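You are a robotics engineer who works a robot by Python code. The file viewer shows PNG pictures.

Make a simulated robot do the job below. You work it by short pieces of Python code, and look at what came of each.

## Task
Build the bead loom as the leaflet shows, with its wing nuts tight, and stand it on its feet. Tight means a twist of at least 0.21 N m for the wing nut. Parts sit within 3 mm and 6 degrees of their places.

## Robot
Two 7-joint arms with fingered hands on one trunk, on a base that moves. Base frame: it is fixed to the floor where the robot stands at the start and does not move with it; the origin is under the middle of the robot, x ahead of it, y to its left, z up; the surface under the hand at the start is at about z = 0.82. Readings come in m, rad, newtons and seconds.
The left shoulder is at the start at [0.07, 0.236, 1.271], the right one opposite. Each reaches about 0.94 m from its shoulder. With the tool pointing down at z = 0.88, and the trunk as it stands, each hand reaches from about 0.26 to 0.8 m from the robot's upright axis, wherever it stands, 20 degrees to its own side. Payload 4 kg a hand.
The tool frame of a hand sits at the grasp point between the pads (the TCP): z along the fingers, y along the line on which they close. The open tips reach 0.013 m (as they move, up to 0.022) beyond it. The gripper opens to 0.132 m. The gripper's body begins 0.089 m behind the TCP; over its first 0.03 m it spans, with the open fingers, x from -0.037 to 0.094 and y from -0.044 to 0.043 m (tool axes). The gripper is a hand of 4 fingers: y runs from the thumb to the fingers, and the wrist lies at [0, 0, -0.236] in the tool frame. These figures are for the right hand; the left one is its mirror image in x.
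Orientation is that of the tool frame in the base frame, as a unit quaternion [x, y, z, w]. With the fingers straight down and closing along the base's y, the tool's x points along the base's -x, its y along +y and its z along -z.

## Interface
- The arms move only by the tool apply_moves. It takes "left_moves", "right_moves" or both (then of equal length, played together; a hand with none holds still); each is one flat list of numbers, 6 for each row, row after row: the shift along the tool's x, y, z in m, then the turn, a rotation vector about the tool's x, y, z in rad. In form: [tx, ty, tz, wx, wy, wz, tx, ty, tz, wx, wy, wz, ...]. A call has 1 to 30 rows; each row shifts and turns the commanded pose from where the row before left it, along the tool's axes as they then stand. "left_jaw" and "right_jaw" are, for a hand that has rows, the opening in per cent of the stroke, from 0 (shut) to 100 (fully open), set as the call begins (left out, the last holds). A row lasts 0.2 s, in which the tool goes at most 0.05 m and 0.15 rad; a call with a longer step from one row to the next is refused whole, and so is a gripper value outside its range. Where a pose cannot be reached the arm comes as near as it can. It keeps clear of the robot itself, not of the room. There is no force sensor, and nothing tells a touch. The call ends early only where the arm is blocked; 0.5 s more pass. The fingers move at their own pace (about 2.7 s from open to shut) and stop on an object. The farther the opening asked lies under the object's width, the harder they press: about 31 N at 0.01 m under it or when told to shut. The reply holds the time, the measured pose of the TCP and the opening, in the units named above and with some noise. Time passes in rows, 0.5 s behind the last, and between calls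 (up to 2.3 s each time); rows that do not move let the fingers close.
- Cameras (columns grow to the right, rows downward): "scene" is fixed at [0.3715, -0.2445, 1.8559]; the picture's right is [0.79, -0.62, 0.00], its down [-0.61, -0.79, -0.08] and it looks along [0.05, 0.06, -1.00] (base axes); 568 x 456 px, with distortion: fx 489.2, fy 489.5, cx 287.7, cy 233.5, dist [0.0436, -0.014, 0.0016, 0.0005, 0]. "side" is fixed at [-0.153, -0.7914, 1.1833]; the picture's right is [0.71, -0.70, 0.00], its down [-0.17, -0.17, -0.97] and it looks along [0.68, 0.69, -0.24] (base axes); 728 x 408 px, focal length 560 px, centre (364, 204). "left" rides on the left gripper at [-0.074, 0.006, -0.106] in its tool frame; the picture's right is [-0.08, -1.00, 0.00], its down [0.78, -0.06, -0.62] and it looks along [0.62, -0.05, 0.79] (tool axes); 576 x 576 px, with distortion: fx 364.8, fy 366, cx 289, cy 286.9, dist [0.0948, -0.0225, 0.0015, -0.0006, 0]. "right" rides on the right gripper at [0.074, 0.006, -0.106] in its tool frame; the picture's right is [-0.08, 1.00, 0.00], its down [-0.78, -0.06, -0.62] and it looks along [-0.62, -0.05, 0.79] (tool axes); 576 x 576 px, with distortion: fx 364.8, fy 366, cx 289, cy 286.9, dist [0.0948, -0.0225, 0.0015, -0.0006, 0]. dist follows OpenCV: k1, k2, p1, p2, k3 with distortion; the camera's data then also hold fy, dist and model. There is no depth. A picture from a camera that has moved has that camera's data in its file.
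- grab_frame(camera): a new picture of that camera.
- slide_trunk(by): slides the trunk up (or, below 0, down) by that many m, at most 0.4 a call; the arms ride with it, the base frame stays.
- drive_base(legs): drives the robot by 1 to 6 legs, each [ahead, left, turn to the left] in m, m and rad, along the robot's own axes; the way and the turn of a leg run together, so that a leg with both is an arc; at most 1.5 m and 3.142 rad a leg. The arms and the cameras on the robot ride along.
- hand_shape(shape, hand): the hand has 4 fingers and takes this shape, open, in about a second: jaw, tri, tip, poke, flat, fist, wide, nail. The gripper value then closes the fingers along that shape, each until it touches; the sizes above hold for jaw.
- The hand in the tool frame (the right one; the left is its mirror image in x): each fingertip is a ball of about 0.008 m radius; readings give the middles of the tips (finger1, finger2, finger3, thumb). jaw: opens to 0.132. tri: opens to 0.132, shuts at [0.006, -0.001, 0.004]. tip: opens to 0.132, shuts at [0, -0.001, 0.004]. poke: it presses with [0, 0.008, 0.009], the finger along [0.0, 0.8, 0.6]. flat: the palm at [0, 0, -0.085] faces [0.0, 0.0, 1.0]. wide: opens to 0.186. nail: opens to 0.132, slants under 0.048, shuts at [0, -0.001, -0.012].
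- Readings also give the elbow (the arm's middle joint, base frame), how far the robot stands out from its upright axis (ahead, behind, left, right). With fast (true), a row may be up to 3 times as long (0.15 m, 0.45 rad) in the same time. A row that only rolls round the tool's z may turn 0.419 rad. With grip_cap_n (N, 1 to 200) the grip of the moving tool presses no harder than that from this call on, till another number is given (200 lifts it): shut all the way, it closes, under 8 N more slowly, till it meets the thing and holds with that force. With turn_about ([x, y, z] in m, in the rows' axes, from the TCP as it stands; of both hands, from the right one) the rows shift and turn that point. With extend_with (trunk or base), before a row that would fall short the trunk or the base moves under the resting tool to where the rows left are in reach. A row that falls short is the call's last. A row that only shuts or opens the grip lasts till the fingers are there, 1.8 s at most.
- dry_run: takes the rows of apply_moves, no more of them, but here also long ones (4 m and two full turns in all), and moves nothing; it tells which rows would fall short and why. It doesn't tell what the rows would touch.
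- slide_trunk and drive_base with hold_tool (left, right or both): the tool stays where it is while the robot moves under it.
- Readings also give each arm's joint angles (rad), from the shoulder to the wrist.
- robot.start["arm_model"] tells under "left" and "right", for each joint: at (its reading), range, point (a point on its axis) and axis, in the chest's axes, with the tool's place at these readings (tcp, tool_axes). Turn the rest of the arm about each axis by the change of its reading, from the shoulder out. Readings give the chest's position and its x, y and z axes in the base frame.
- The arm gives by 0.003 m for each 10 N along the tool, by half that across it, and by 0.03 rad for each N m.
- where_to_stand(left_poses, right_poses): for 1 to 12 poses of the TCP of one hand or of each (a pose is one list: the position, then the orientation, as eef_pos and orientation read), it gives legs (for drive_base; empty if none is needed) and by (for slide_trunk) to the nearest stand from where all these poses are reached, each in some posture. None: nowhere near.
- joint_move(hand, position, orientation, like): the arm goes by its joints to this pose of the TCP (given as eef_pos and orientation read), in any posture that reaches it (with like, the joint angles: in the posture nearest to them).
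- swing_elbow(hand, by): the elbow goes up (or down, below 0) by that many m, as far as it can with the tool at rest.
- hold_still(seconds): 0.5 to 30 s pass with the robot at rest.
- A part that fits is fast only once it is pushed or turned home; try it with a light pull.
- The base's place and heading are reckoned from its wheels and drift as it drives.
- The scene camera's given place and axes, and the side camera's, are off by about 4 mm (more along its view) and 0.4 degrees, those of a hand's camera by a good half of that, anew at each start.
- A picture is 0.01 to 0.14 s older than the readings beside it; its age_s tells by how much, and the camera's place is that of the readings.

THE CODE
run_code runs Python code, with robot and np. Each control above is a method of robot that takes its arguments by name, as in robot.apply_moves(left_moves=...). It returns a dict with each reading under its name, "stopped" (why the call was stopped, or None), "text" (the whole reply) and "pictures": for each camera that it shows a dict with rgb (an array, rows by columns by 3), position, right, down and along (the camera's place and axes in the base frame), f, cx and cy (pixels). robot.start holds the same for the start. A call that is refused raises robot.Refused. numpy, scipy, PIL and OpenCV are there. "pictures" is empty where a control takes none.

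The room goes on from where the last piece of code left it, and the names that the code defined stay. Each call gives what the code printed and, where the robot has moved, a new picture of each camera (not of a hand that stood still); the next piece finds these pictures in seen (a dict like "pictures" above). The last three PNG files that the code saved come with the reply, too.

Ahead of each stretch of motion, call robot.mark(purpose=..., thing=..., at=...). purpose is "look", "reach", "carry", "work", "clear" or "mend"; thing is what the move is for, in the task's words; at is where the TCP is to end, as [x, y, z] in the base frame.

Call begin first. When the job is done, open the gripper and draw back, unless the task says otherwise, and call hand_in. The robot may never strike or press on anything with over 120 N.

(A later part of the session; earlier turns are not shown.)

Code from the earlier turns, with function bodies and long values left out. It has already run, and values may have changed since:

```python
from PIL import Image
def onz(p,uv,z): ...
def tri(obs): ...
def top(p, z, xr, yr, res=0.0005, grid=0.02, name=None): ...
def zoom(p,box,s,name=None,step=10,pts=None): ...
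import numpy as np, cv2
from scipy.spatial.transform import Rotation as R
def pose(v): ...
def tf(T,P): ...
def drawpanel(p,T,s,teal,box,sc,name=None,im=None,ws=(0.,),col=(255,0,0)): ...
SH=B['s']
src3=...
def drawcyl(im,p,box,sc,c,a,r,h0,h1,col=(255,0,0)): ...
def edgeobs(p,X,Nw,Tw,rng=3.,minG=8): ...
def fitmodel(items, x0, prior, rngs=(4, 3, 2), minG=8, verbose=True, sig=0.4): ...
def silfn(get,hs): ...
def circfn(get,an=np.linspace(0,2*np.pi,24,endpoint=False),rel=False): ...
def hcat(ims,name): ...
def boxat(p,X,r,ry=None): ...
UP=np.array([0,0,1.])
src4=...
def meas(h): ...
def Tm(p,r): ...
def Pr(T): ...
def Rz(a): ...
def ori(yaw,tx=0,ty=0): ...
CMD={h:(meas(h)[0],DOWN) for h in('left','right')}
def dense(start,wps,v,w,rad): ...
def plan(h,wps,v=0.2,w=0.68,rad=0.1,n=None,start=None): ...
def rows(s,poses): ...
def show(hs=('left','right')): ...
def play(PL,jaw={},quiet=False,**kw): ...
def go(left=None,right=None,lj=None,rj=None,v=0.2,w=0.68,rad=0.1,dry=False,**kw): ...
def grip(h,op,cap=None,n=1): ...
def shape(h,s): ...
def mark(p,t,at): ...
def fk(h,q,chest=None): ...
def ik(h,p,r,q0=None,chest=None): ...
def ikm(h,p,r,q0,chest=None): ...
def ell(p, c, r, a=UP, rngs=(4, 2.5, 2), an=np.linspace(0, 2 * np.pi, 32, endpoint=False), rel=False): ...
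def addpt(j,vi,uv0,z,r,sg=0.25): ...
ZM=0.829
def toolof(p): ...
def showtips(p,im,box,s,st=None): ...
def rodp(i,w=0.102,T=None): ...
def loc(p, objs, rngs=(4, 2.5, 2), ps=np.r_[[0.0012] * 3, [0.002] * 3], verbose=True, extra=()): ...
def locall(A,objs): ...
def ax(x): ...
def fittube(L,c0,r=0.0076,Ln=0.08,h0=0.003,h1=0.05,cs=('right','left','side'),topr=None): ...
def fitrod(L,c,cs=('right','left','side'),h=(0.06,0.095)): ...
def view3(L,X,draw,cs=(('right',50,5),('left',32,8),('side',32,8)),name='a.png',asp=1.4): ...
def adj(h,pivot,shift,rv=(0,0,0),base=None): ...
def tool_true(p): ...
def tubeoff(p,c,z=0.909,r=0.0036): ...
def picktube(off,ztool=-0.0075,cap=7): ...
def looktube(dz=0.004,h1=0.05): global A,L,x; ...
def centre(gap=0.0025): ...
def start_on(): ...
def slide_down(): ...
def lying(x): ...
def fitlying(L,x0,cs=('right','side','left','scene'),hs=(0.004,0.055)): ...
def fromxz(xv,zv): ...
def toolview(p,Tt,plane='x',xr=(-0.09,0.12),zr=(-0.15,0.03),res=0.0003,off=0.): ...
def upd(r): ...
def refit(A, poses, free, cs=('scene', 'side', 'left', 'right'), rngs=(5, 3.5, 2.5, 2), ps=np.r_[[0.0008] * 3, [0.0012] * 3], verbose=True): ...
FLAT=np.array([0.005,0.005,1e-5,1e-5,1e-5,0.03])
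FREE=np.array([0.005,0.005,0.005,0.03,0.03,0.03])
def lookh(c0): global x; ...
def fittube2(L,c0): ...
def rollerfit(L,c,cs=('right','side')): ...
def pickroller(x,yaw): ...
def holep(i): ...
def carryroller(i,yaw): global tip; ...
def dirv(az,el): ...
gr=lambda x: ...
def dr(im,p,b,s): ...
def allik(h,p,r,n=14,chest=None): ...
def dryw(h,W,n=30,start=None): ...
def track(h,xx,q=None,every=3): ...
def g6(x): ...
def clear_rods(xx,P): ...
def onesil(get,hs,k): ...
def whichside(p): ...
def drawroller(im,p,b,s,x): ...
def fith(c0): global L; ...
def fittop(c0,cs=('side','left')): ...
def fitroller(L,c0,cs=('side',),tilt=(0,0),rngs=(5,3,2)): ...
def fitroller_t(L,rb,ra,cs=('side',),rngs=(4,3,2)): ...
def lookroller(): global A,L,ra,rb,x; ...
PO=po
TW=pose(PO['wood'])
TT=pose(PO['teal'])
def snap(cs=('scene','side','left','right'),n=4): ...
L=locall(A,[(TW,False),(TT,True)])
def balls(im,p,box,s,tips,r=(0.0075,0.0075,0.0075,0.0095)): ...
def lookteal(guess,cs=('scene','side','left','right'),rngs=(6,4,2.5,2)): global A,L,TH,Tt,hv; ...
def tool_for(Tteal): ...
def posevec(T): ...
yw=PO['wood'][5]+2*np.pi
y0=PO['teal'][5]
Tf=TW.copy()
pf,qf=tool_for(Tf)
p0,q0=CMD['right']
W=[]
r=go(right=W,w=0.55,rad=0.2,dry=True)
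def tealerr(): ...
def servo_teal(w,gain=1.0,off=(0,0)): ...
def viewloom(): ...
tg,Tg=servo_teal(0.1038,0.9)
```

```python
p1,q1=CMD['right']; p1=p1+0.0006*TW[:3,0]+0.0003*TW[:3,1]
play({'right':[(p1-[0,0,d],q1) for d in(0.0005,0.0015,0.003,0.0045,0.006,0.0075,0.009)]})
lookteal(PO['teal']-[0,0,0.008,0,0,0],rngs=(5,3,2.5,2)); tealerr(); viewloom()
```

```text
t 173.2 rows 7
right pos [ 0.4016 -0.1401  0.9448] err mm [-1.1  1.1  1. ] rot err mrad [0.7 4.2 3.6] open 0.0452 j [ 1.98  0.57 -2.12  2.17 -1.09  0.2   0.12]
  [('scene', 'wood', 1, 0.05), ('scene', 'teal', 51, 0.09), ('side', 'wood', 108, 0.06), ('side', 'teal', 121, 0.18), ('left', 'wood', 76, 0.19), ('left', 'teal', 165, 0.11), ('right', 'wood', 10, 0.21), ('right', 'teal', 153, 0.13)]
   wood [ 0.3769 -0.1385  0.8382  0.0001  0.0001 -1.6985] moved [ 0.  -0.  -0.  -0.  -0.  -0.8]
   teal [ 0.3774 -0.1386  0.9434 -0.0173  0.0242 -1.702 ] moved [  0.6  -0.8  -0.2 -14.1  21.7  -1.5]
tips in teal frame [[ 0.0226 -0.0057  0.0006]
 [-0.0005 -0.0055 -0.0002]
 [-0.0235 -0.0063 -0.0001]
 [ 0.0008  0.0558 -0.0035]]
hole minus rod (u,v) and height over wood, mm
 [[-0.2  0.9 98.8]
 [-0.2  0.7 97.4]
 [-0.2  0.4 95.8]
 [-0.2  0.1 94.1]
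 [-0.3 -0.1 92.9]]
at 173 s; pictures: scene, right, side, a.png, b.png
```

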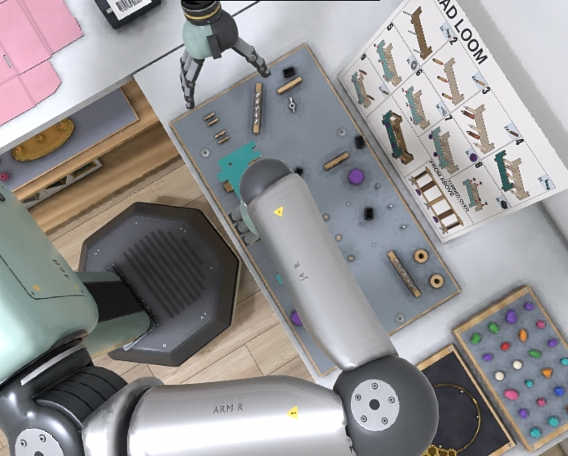

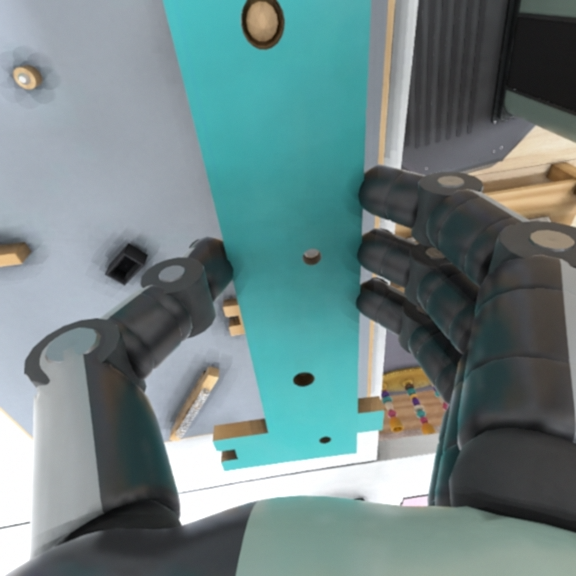

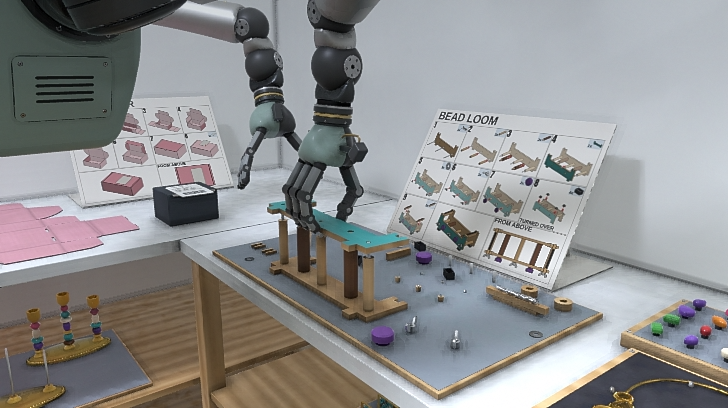

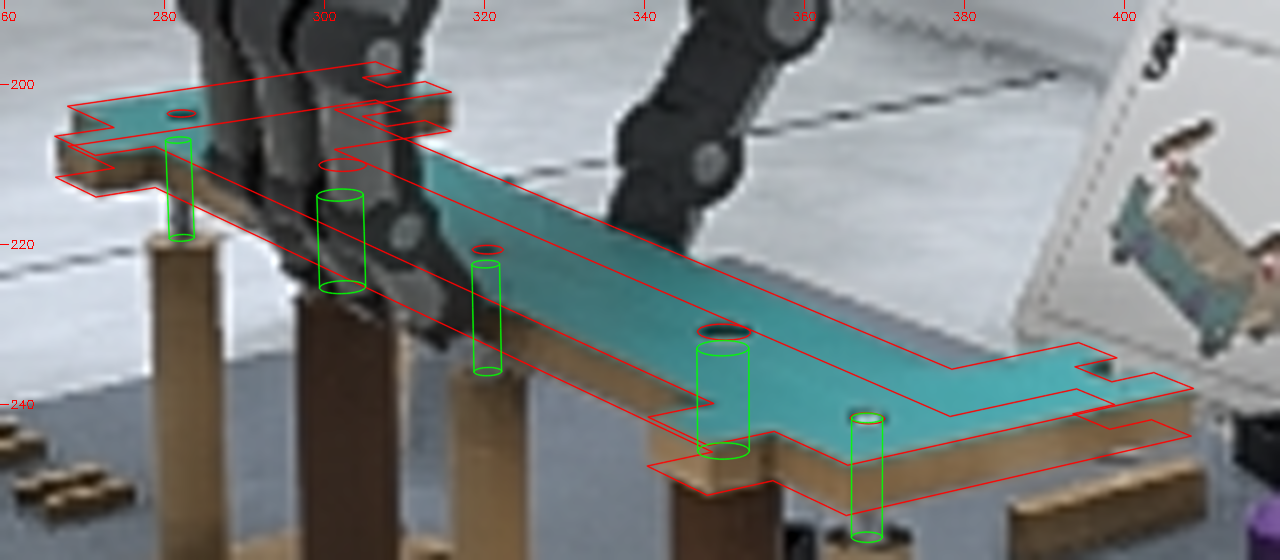

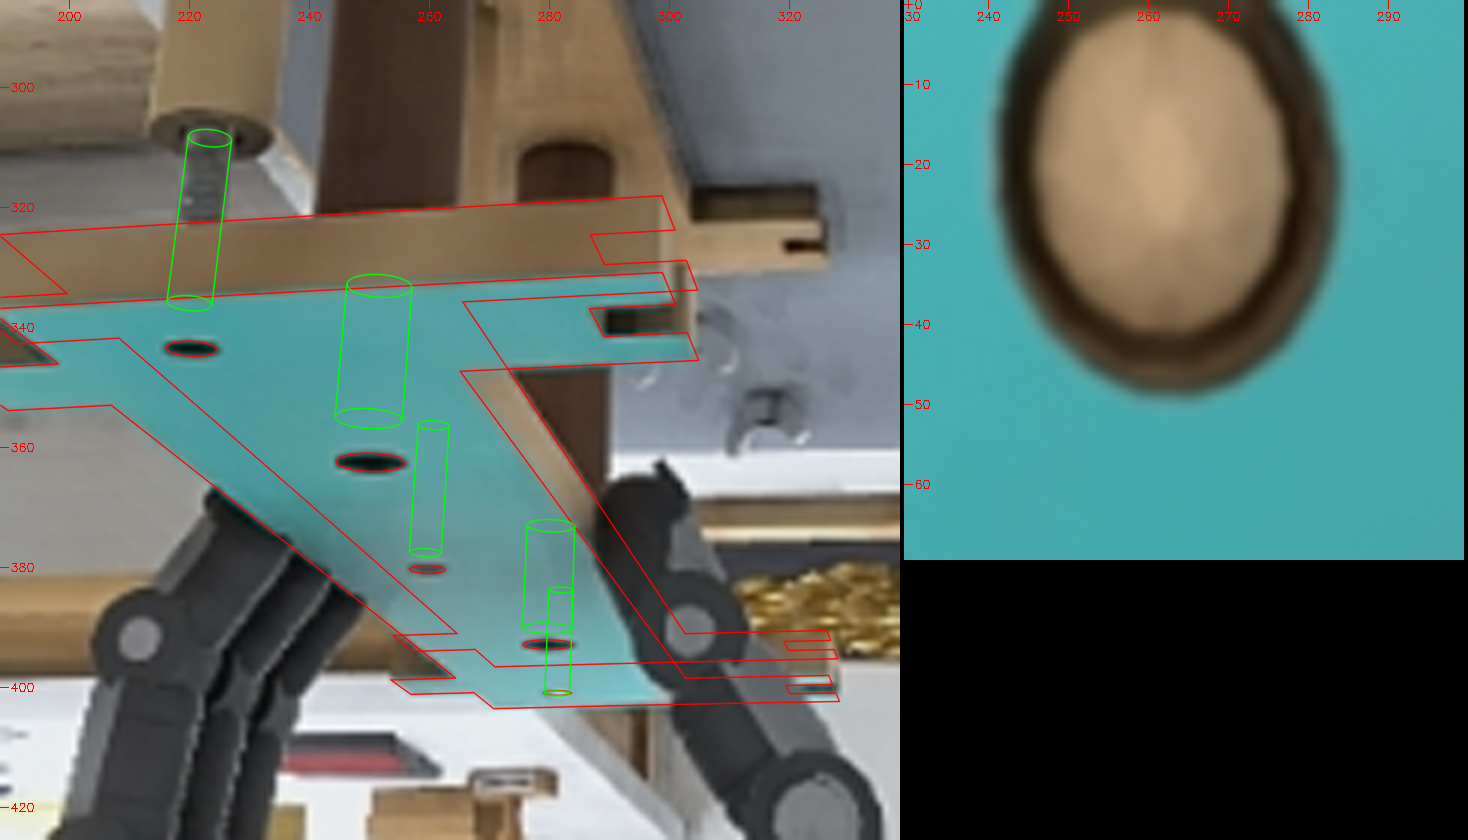

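```python
piv=tf(TT,[0.122,0.018,-0.009])
tg=adj('right',piv,[0,0,-0.003],-0.026*TW[:3,1]+0.01*TW[:3,0])
go(right=[tg],v=0.012,w=0.05)
lookteal(np.r_[PO['teal'][:2],0.937,-0.008,0.005,PO['teal'][5]],rngs=(5,3,2.5,2)); tealerr(); viewloom()
```

```text
t 174.3 rows 4
right pos [ 0.4012 -0.1403  0.9377] err mm [-1.4  0.6 -0. ] rot err mrad [0.3 5.8 3.5] open 0.0452 j [ 1.96  0.53 -2.13  2.16 -1.1   0.18  0.14]
  [('scene', 'wood', 1, 0.05), ('scene', 'teal', 45, 0.09), ('side', 'wood', 108, 0.06), ('side', 'teal', 116, 0.13), ('left', 'wood', 60, 0.14), ('left', 'teal', 169, 0.13), ('right', 'wood', 10, 0.2), ('right', 'teal', 141, 0.2)]
   wood [ 0.3769 -0.1385  0.8382  0.0001  0.0001 -1.6979] moved [ 0.  -0.  -0.  -0.  -0.   0.6]
   teal [ 0.3771 -0.1386  0.936  -0.006  -0.0025 -1.702 ] moved [-0.3 -0.  -1.   2.  -7.5  0. ]
tips in teal frame [[ 0.0219 -0.0057  0.0007]
 [-0.0012 -0.0055 -0.0002]
 [-0.0242 -0.0064 -0.0002]
 [ 0.0001  0.0558 -0.0035]]
hole minus rod (u,v) and height over wood, mm
 [[ 0.1  0.7 88.3]
 [ 0.1  0.5 88.4]
 [ 0.1  0.2 88.6]
 [ 0.1 -0.  88.8]
 [ 0.1 -0.3 88.9]]
at 174 s; pictures: scene, right, side, a.png, b.png
```

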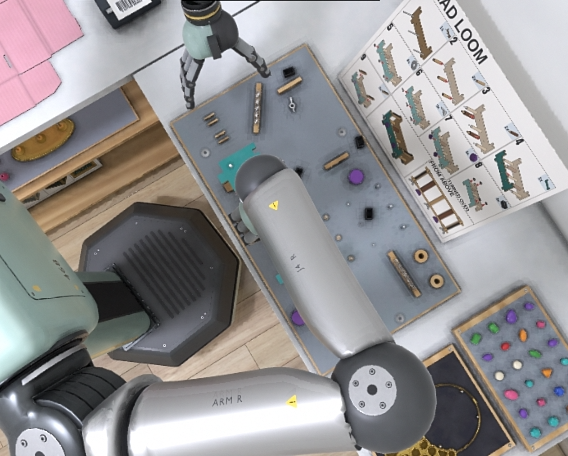

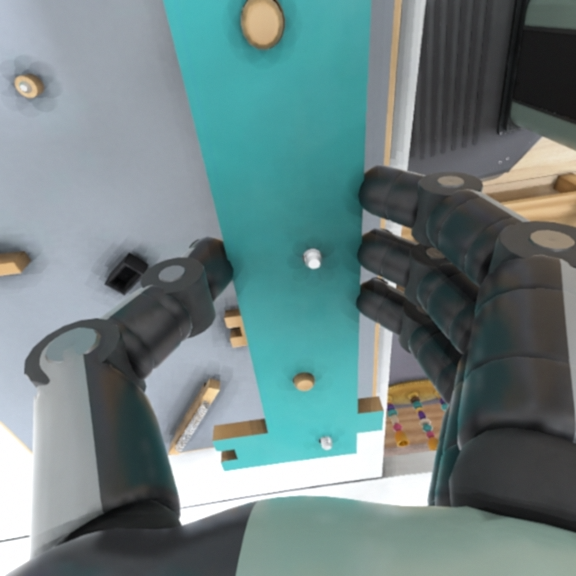

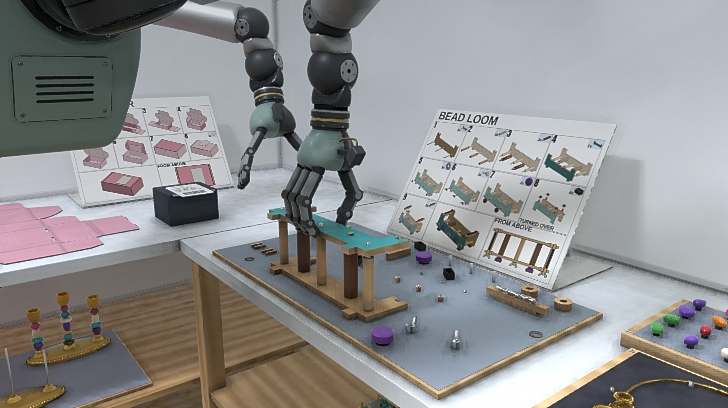

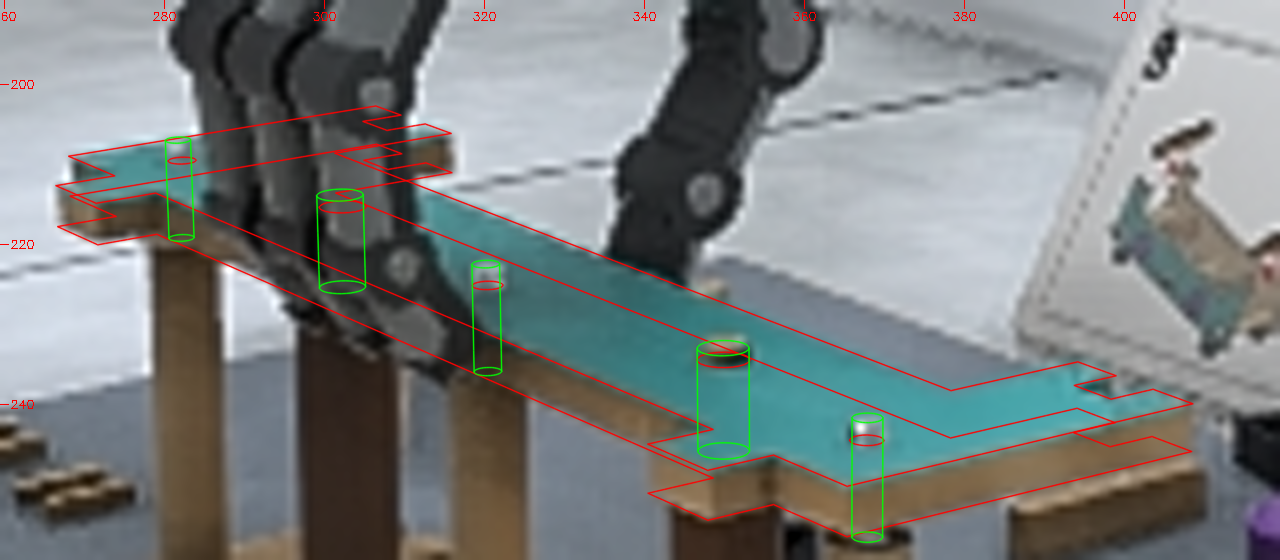

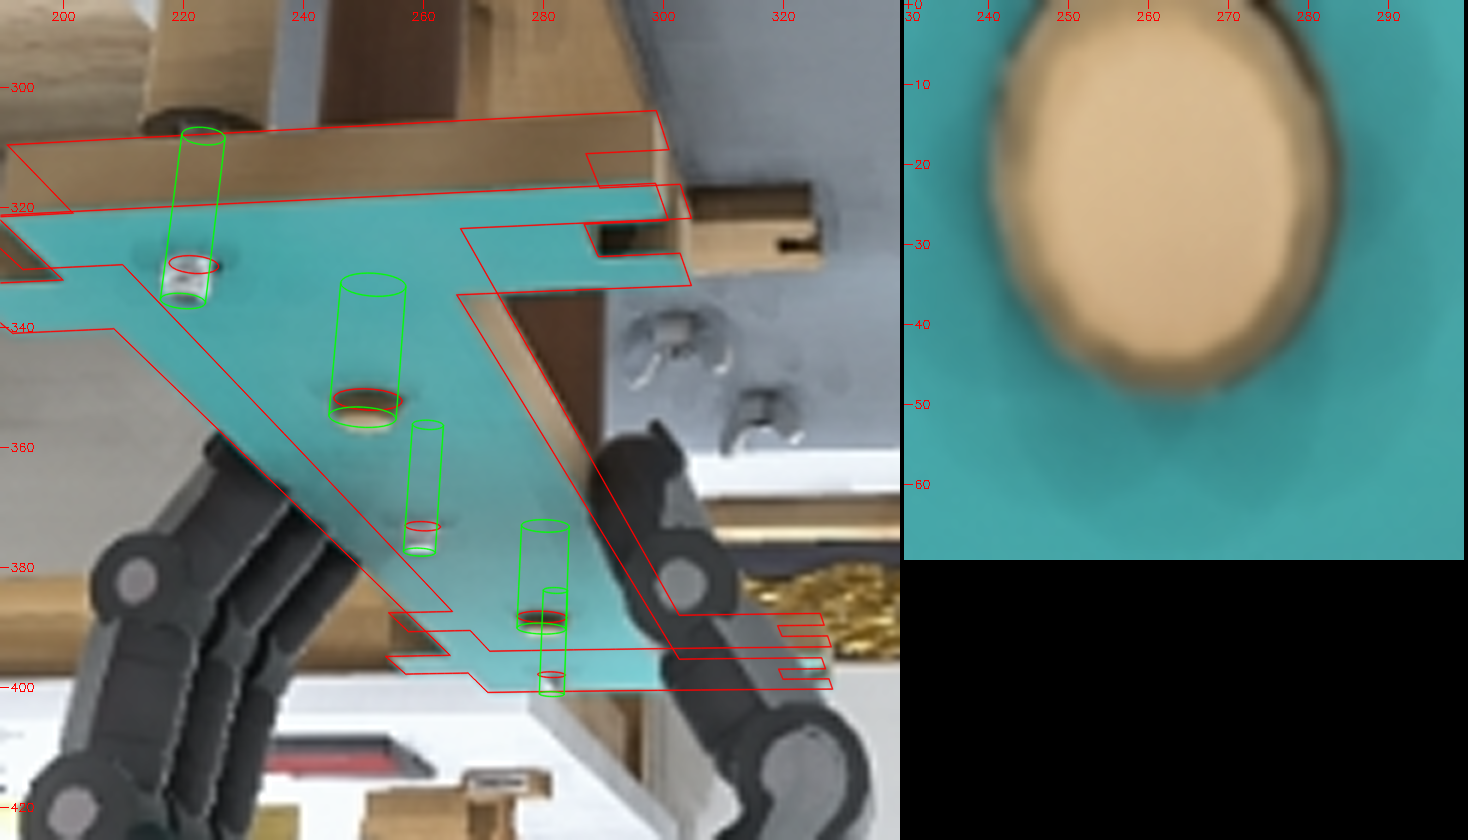

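```python
p1,q1=CMD['right']
go(right=[(p1-[0,0,0.0095],q1)],v=0.015)
mark('clear','teal side',p1+[0,0,0.05])
grip('right',0.066)
A=snap(); L,po=refit(A,{'wood':(PO['wood'],False),'teal':(np.r_[PO['wood'][:2],0.9272,0,0,PO['wood'][5]],True)},{'wood':FLAT*[0.4,0.4,1,1,1,0.3],'teal':FREE},rngs=(3,2.5,2))
PO.update(po); TW=pose(po['wood']); TT=pose(po['teal']); tealerr(); viewloom()
```

```text
t 175.5 rows 5
right pos [ 0.4015 -0.1395  0.9297] err mm [-1.1  1.4  1.5] rot err mrad [-1.   7.3  3.5] open 0.0451 j [ 1.94  0.53 -2.13  2.15 -1.09  0.16  0.13]
t 176.9 rows 1
right pos [ 0.4015 -0.1396  0.9288] err mm [-1.1  1.3  0.6] rot err mrad [-2.6  6.   0.8] open 0.0649 j [ 1.94  0.53 -2.13  2.15 -1.09  0.16  0.13]
[[ 0.0233  0.0404  0.0055]
 [ 0.      0.0408  0.0052]
 [-0.0235  0.0404  0.0056]
 [-0.0002 -0.0427  0.0038]]
  [('scene', 'wood', 1, 0.03), ('scene', 'teal', 48, 0.14), ('side', 'wood', 106, 0.06), ('side', 'teal', 88, 0.14), ('left', 'wood', 61, 0.14), ('left', 'teal', 151, 0.08), ('right', 'wood', 12, 0.1), ('right', 'teal', 128, 0.12)]
   wood [ 0.3769 -0.1384  0.8382  0.0001  0.0001 -1.6984] moved [ 0.1  0.1 -0.  -0.   0.  -0.5]
   teal [ 0.3778 -0.1384  0.9283 -0.0501  0.0001 -1.6986] moved [  1.    0.2   1.1 -50.1   0.1  -0.7]
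hole minus rod (u,v) and height over wood, mm
 [[-0.2  0.5 80.2]
 [-0.2  0.4 79.8]
 [-0.2  0.4 80.2]
 [-0.2  0.4 79.8]
 [-0.2  0.4 80.2]]
at 177 s; pictures: scene, right, side, a.png, b.png
```

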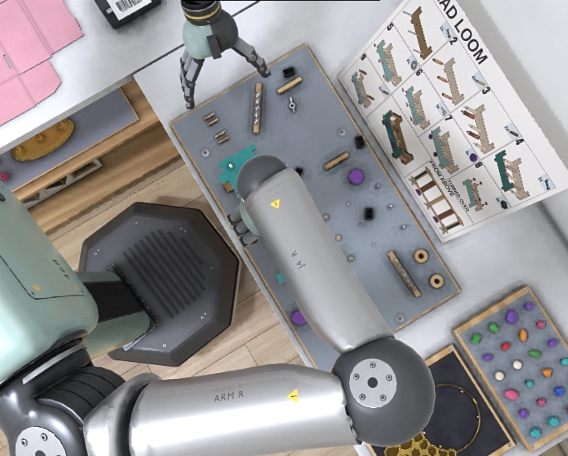

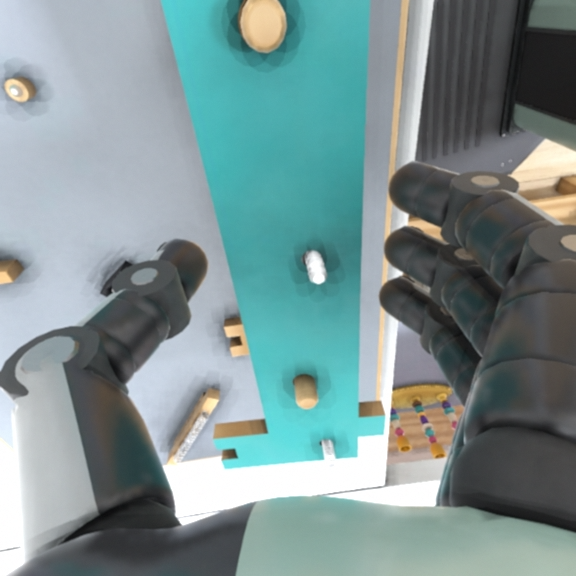

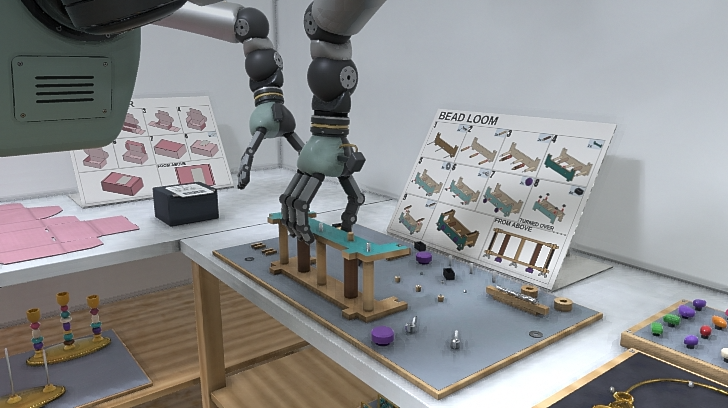

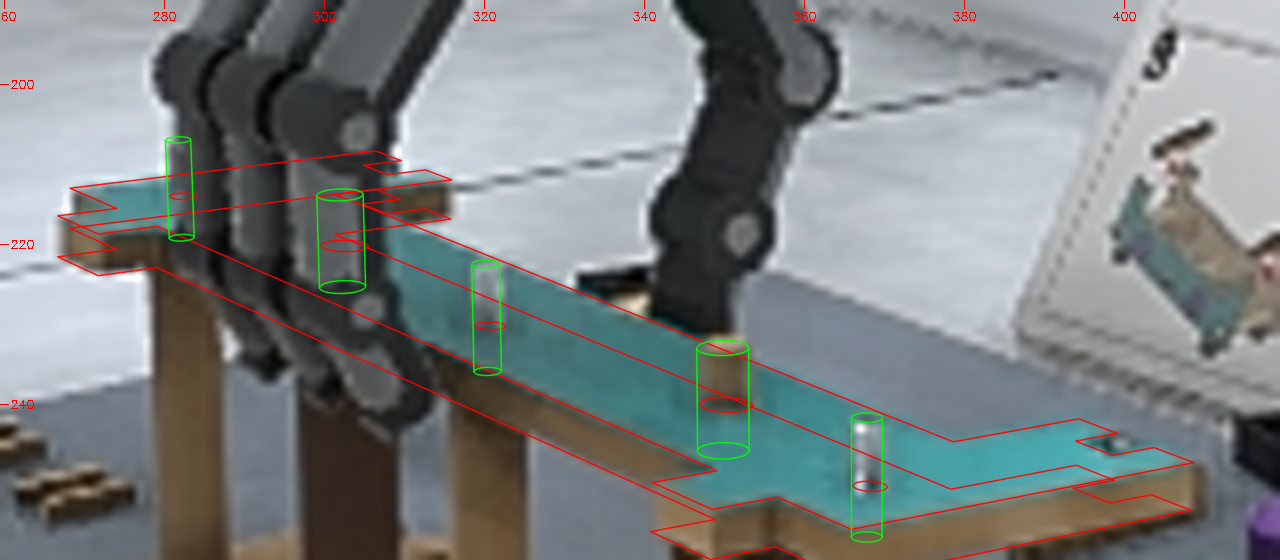

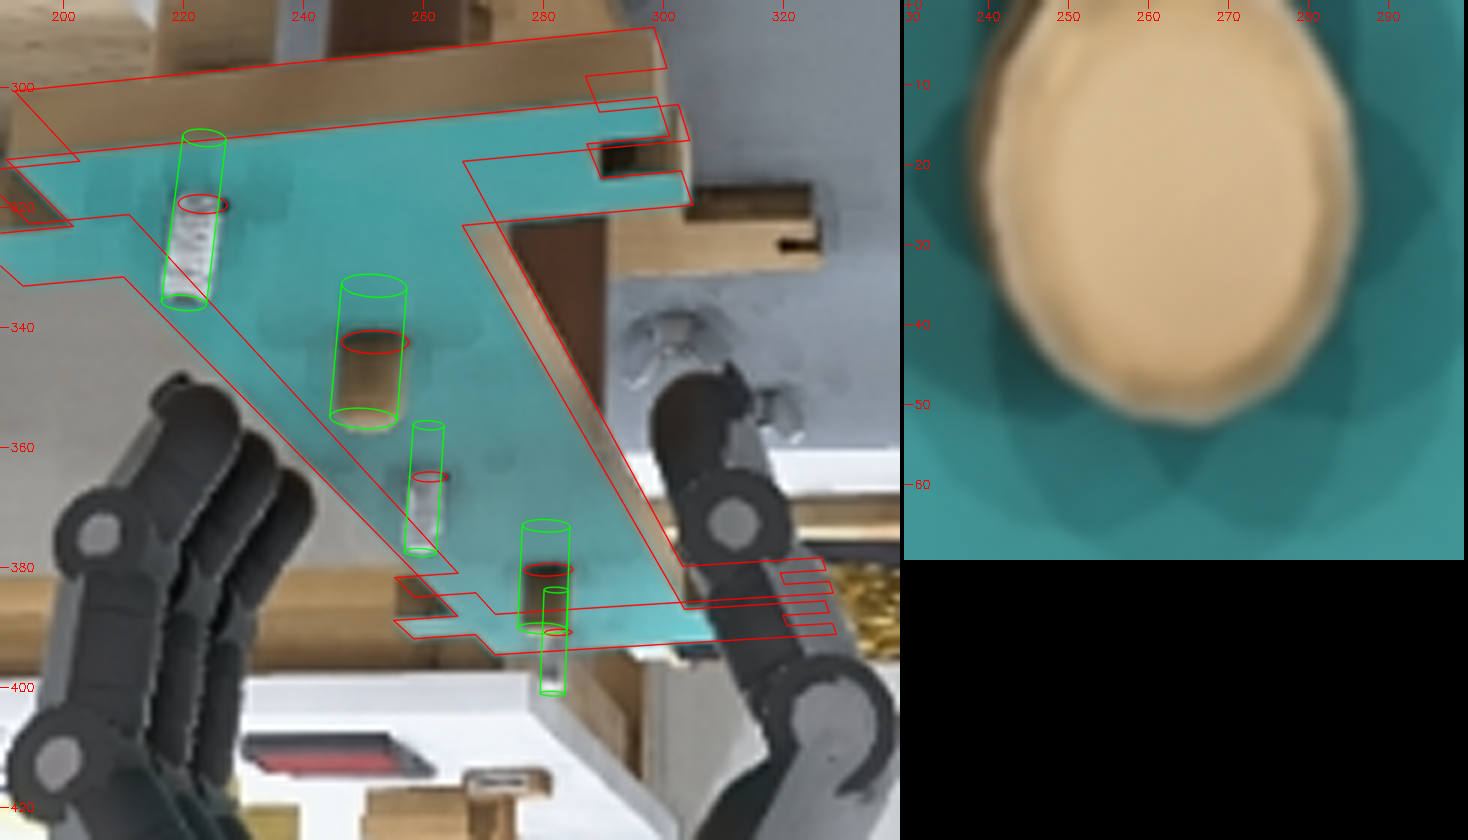

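```python
import inspect
A=snap()
print({c:(p['rgb'].shape) for c,p in A.items()})
top(A['scene'],ZM,(0.28,0.76),(-0.54,0.20),res=0.0006,grid=0.04,name='a.png')
zoom(A['side'],(150,60,728,408),2,'b.png',50)
hcat([A['left']['rgb'],A['right']['rgb']],'c.png')
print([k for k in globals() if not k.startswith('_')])
```

```text
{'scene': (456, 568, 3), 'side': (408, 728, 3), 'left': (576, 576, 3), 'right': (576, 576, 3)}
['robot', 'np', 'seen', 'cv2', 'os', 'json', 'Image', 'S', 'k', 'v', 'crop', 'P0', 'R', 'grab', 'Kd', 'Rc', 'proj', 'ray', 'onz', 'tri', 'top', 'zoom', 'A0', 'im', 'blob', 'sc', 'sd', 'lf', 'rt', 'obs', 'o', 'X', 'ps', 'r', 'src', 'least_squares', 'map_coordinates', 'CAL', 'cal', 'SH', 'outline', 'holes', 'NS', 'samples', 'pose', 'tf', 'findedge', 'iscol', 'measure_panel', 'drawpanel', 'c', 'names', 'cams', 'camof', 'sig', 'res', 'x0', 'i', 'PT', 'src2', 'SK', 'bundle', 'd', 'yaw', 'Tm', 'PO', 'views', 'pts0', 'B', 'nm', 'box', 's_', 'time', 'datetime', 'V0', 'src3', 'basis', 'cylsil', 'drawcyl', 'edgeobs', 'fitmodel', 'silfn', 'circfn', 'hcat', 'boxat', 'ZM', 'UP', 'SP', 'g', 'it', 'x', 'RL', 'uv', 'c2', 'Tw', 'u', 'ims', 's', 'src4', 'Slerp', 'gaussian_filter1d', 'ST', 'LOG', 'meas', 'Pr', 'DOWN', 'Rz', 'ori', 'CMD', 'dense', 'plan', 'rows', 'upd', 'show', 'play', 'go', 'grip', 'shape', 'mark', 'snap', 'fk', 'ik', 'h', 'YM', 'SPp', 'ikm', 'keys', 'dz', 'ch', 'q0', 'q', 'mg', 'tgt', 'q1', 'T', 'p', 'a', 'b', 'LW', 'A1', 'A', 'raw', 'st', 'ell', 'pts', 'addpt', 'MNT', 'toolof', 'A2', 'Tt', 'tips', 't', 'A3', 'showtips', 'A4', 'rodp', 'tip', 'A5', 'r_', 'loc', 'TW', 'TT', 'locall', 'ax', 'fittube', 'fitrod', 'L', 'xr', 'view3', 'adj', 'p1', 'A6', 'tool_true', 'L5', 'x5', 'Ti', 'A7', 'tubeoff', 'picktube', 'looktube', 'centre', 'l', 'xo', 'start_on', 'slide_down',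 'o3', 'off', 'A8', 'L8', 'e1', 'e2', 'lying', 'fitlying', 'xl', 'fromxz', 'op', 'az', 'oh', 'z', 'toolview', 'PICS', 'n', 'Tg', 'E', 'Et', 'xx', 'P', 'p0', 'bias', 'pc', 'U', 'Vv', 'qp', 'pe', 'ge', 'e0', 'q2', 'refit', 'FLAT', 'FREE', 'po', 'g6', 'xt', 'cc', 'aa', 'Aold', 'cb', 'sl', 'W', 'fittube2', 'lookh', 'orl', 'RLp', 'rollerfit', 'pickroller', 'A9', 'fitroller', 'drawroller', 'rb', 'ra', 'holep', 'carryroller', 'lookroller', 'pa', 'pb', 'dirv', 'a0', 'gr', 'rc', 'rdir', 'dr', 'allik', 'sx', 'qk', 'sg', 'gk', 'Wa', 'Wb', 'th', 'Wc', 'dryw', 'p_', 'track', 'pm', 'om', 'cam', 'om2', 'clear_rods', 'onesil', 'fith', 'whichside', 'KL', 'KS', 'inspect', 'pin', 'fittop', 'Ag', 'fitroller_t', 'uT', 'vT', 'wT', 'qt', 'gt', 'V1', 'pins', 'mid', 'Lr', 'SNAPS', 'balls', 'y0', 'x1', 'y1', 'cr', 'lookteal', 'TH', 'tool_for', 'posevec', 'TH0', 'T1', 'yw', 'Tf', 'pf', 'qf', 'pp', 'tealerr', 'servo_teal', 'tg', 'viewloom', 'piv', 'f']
at 177 s; pictures: a.png, b.png, c.png
```

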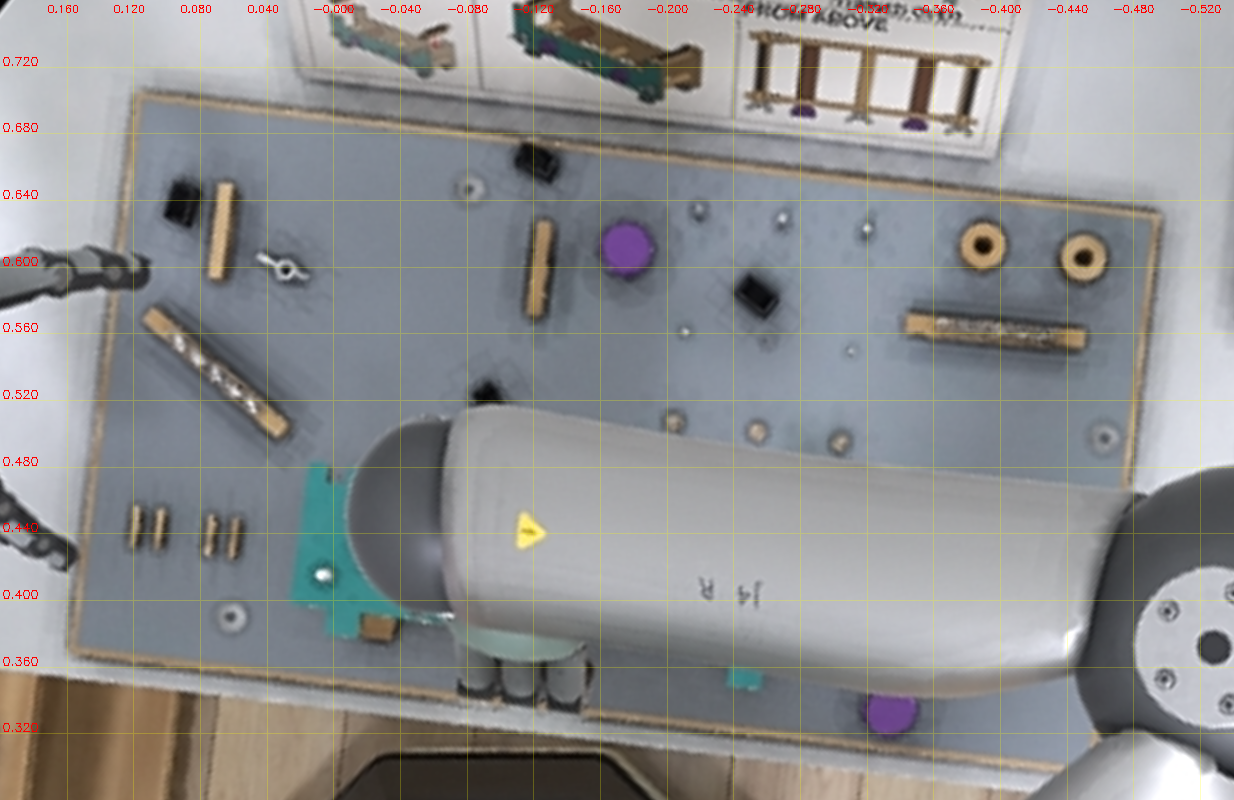

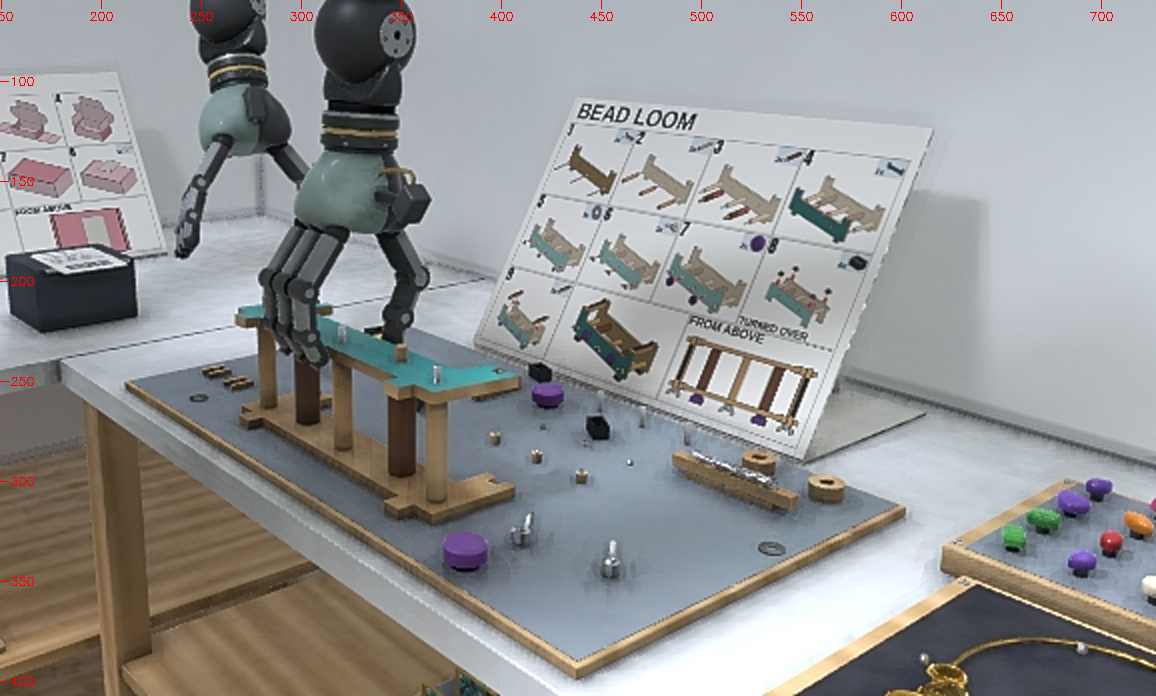

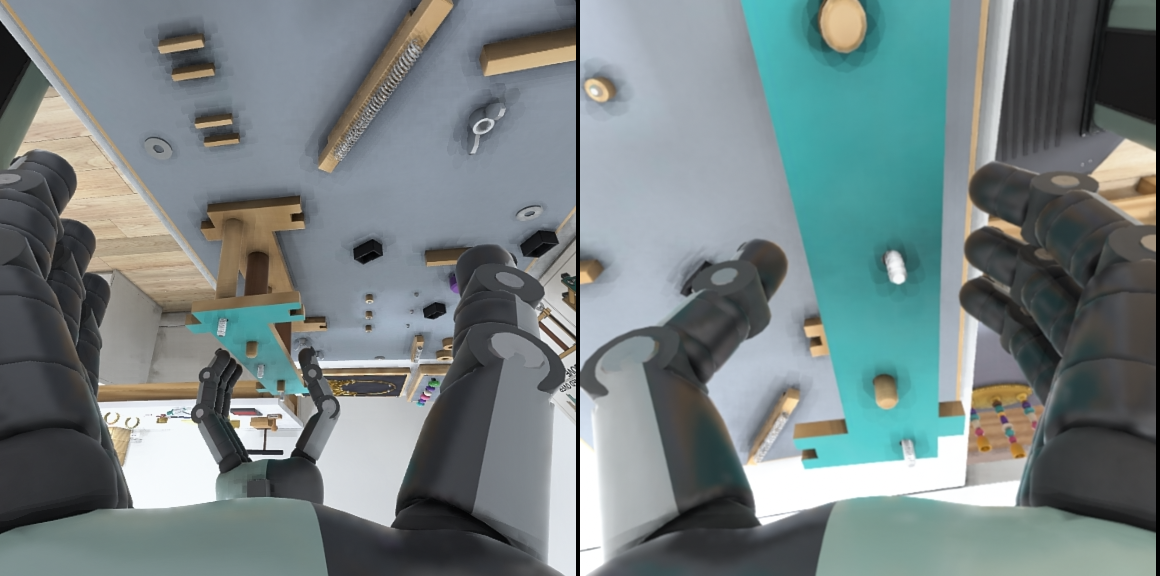

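```python
A=snap(n=8)
L=locall(A,[(TW,False),(TT,True)])
WS=[np.array([0.390,0.0607,ZM]),np.array([0.6466,-0.0809,ZM]),np.array([0.4969,-0.4619,ZM])]
ims=[]
for X,c,r_,s in [(WS[0],'left',22,10),(WS[1],'left',22,10),(np.array([0.595,0.027,ZM+0.008]),'left',36,6)]:
    ims.append(zoom(L[c],boxat(L[c],X,r_,r_),s,None,10))
hcat(ims,'a.png')
ims=[]
for X,c,r_,s in [(WS[2],'side',16,13),(np.array([0.384,-0.339,ZM+0.008]),'side',16,13),(np.array([0.389,-0.408,ZM+0.008]),'side',16,13)]:
    ims.append(zoom(L[c],boxat(L[c],X,r_,r_),s,None,10))
hcat(ims,'b.png')
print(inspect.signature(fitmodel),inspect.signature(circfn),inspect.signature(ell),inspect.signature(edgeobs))
print(src3)
```

```text
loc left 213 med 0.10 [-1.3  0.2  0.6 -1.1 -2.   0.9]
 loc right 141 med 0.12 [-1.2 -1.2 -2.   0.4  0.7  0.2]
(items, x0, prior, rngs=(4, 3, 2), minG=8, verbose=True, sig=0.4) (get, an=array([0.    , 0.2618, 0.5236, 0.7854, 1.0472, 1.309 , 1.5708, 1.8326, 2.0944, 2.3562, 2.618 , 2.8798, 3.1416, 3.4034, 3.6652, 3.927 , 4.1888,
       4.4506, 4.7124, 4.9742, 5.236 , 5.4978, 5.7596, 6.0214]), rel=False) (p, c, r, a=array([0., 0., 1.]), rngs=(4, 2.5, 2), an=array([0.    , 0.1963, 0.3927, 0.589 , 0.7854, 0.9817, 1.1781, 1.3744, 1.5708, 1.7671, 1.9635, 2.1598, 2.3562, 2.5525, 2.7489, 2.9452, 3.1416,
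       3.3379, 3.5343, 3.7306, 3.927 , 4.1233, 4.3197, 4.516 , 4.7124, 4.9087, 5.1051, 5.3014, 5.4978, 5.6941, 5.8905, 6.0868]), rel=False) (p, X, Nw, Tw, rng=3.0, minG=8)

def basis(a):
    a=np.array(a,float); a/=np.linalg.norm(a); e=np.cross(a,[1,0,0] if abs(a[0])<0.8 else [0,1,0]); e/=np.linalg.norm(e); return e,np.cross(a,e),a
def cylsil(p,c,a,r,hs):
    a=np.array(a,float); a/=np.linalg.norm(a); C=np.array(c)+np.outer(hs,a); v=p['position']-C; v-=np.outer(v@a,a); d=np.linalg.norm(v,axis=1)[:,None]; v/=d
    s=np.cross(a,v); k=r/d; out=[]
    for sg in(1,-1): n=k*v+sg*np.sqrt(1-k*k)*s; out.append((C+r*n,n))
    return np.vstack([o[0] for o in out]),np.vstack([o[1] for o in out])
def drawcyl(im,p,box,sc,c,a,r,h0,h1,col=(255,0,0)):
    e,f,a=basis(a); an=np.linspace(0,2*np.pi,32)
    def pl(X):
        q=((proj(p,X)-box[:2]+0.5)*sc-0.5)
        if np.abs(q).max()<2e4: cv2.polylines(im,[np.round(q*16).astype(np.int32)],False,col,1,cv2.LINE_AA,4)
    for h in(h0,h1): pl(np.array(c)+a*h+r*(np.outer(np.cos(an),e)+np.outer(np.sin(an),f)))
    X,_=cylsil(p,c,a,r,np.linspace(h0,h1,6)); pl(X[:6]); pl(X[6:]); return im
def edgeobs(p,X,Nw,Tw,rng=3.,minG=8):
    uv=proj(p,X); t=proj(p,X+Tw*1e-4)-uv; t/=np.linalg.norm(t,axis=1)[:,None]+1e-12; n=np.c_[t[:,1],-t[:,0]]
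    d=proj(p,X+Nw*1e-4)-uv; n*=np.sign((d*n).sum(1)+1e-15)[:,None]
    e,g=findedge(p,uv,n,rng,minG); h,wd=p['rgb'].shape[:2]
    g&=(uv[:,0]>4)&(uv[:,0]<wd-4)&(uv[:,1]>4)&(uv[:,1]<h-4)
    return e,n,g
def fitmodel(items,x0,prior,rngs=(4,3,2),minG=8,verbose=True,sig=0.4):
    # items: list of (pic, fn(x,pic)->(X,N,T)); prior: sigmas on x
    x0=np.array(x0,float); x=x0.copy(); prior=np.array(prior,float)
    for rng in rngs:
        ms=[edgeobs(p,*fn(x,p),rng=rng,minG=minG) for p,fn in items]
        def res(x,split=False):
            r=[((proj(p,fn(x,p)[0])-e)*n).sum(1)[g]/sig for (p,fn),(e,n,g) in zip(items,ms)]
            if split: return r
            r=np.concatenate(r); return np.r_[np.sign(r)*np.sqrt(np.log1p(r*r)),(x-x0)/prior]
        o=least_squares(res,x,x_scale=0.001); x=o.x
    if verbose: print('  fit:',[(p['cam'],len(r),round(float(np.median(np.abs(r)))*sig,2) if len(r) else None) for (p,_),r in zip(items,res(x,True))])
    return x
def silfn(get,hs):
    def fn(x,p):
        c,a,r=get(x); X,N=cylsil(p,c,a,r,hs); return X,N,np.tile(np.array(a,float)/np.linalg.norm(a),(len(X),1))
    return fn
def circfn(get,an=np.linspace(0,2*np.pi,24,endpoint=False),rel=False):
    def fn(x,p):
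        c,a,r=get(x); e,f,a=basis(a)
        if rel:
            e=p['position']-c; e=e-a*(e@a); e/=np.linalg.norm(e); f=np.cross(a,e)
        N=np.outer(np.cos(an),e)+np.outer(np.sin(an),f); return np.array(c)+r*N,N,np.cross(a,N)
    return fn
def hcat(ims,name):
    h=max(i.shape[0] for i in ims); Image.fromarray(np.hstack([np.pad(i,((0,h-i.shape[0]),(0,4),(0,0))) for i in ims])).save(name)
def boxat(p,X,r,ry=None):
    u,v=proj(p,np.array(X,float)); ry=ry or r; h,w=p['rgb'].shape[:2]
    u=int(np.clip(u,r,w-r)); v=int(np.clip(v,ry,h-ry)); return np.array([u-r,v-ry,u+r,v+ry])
at 177 s; pictures: a.png, b.png
```

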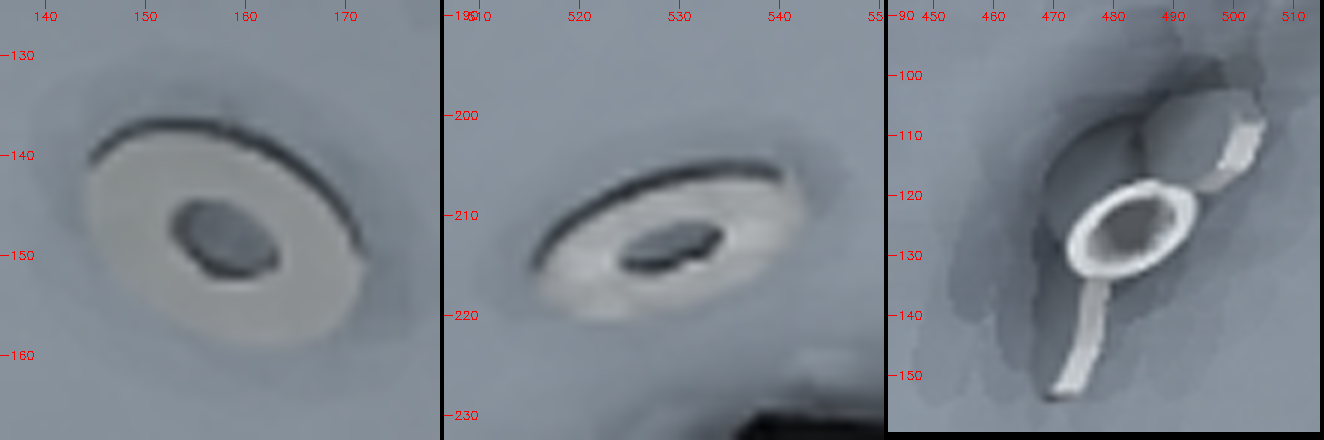

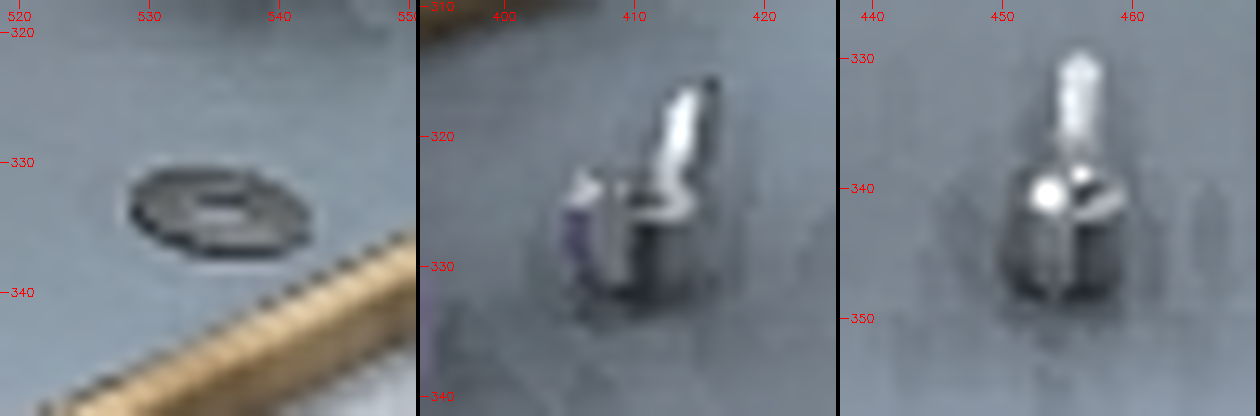

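```python
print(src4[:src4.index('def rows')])
ims=[]
for i,(X,cs) in enumerate([(WS[0],['left','scene','side']),(WS[1],['left','scene']),(WS[2],['side','scene'])]):
    obs=[]
    for c in cs:
        p=L[c]
        uv,r_=ell(p,X+[0,0,0.0015],0.009)
        print(i,c,uv.round(2),round(r_*1000,2),onz(p,uv,ZM+0.0012).round(4))
        obs.append((p,uv))
    print('  tri',tri(obs))
p=L['left']
for uv in [(157.3,148.4),(529.3,213.2)]:
    X=onz(p,np.array(uv),ZM+0.0015); u2,r2=ell(p,X,0.0032,rngs=(2,1.5)); print(X,u2,r2)
```

```text
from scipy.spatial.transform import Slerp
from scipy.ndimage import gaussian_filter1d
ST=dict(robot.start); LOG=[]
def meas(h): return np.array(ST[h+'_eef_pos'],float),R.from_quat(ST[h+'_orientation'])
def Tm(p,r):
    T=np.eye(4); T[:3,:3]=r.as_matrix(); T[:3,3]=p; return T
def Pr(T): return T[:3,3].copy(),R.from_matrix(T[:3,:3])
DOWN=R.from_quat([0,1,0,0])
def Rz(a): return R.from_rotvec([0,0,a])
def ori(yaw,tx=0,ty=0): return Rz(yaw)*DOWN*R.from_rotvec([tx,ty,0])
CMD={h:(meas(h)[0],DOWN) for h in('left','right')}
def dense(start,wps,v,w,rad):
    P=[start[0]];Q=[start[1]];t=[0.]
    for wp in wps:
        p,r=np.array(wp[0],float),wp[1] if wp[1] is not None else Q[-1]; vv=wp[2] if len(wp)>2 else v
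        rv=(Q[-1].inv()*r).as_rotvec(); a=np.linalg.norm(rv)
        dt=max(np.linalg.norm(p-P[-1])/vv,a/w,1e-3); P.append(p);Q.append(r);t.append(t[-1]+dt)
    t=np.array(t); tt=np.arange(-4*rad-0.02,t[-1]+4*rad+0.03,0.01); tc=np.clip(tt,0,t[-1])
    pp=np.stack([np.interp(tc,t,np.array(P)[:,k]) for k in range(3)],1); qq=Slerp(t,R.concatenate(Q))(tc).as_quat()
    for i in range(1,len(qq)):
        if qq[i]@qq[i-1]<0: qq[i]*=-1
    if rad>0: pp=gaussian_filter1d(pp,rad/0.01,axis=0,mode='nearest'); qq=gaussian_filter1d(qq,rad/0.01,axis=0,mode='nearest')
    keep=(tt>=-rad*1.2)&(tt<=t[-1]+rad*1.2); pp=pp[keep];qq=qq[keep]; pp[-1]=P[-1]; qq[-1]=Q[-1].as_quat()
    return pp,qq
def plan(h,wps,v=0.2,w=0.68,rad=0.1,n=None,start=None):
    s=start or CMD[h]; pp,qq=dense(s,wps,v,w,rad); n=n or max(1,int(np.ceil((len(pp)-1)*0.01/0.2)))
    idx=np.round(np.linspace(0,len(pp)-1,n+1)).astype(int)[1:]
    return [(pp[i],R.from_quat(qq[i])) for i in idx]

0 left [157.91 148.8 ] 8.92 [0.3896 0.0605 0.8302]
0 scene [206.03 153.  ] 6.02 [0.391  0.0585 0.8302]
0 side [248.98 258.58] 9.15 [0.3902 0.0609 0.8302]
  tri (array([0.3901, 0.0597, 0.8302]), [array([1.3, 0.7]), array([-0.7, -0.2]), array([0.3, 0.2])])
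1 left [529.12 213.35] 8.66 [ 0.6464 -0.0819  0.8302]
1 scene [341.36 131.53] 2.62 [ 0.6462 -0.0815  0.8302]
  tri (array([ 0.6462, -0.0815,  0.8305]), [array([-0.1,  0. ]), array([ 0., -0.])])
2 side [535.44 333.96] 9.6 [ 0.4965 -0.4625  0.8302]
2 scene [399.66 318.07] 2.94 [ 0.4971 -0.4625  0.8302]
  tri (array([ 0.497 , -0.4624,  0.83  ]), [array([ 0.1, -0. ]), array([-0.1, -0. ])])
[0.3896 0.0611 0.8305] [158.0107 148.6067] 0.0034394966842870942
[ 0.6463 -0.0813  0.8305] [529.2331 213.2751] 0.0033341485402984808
at 177 s; pictures: none, as the robot has not moved
```

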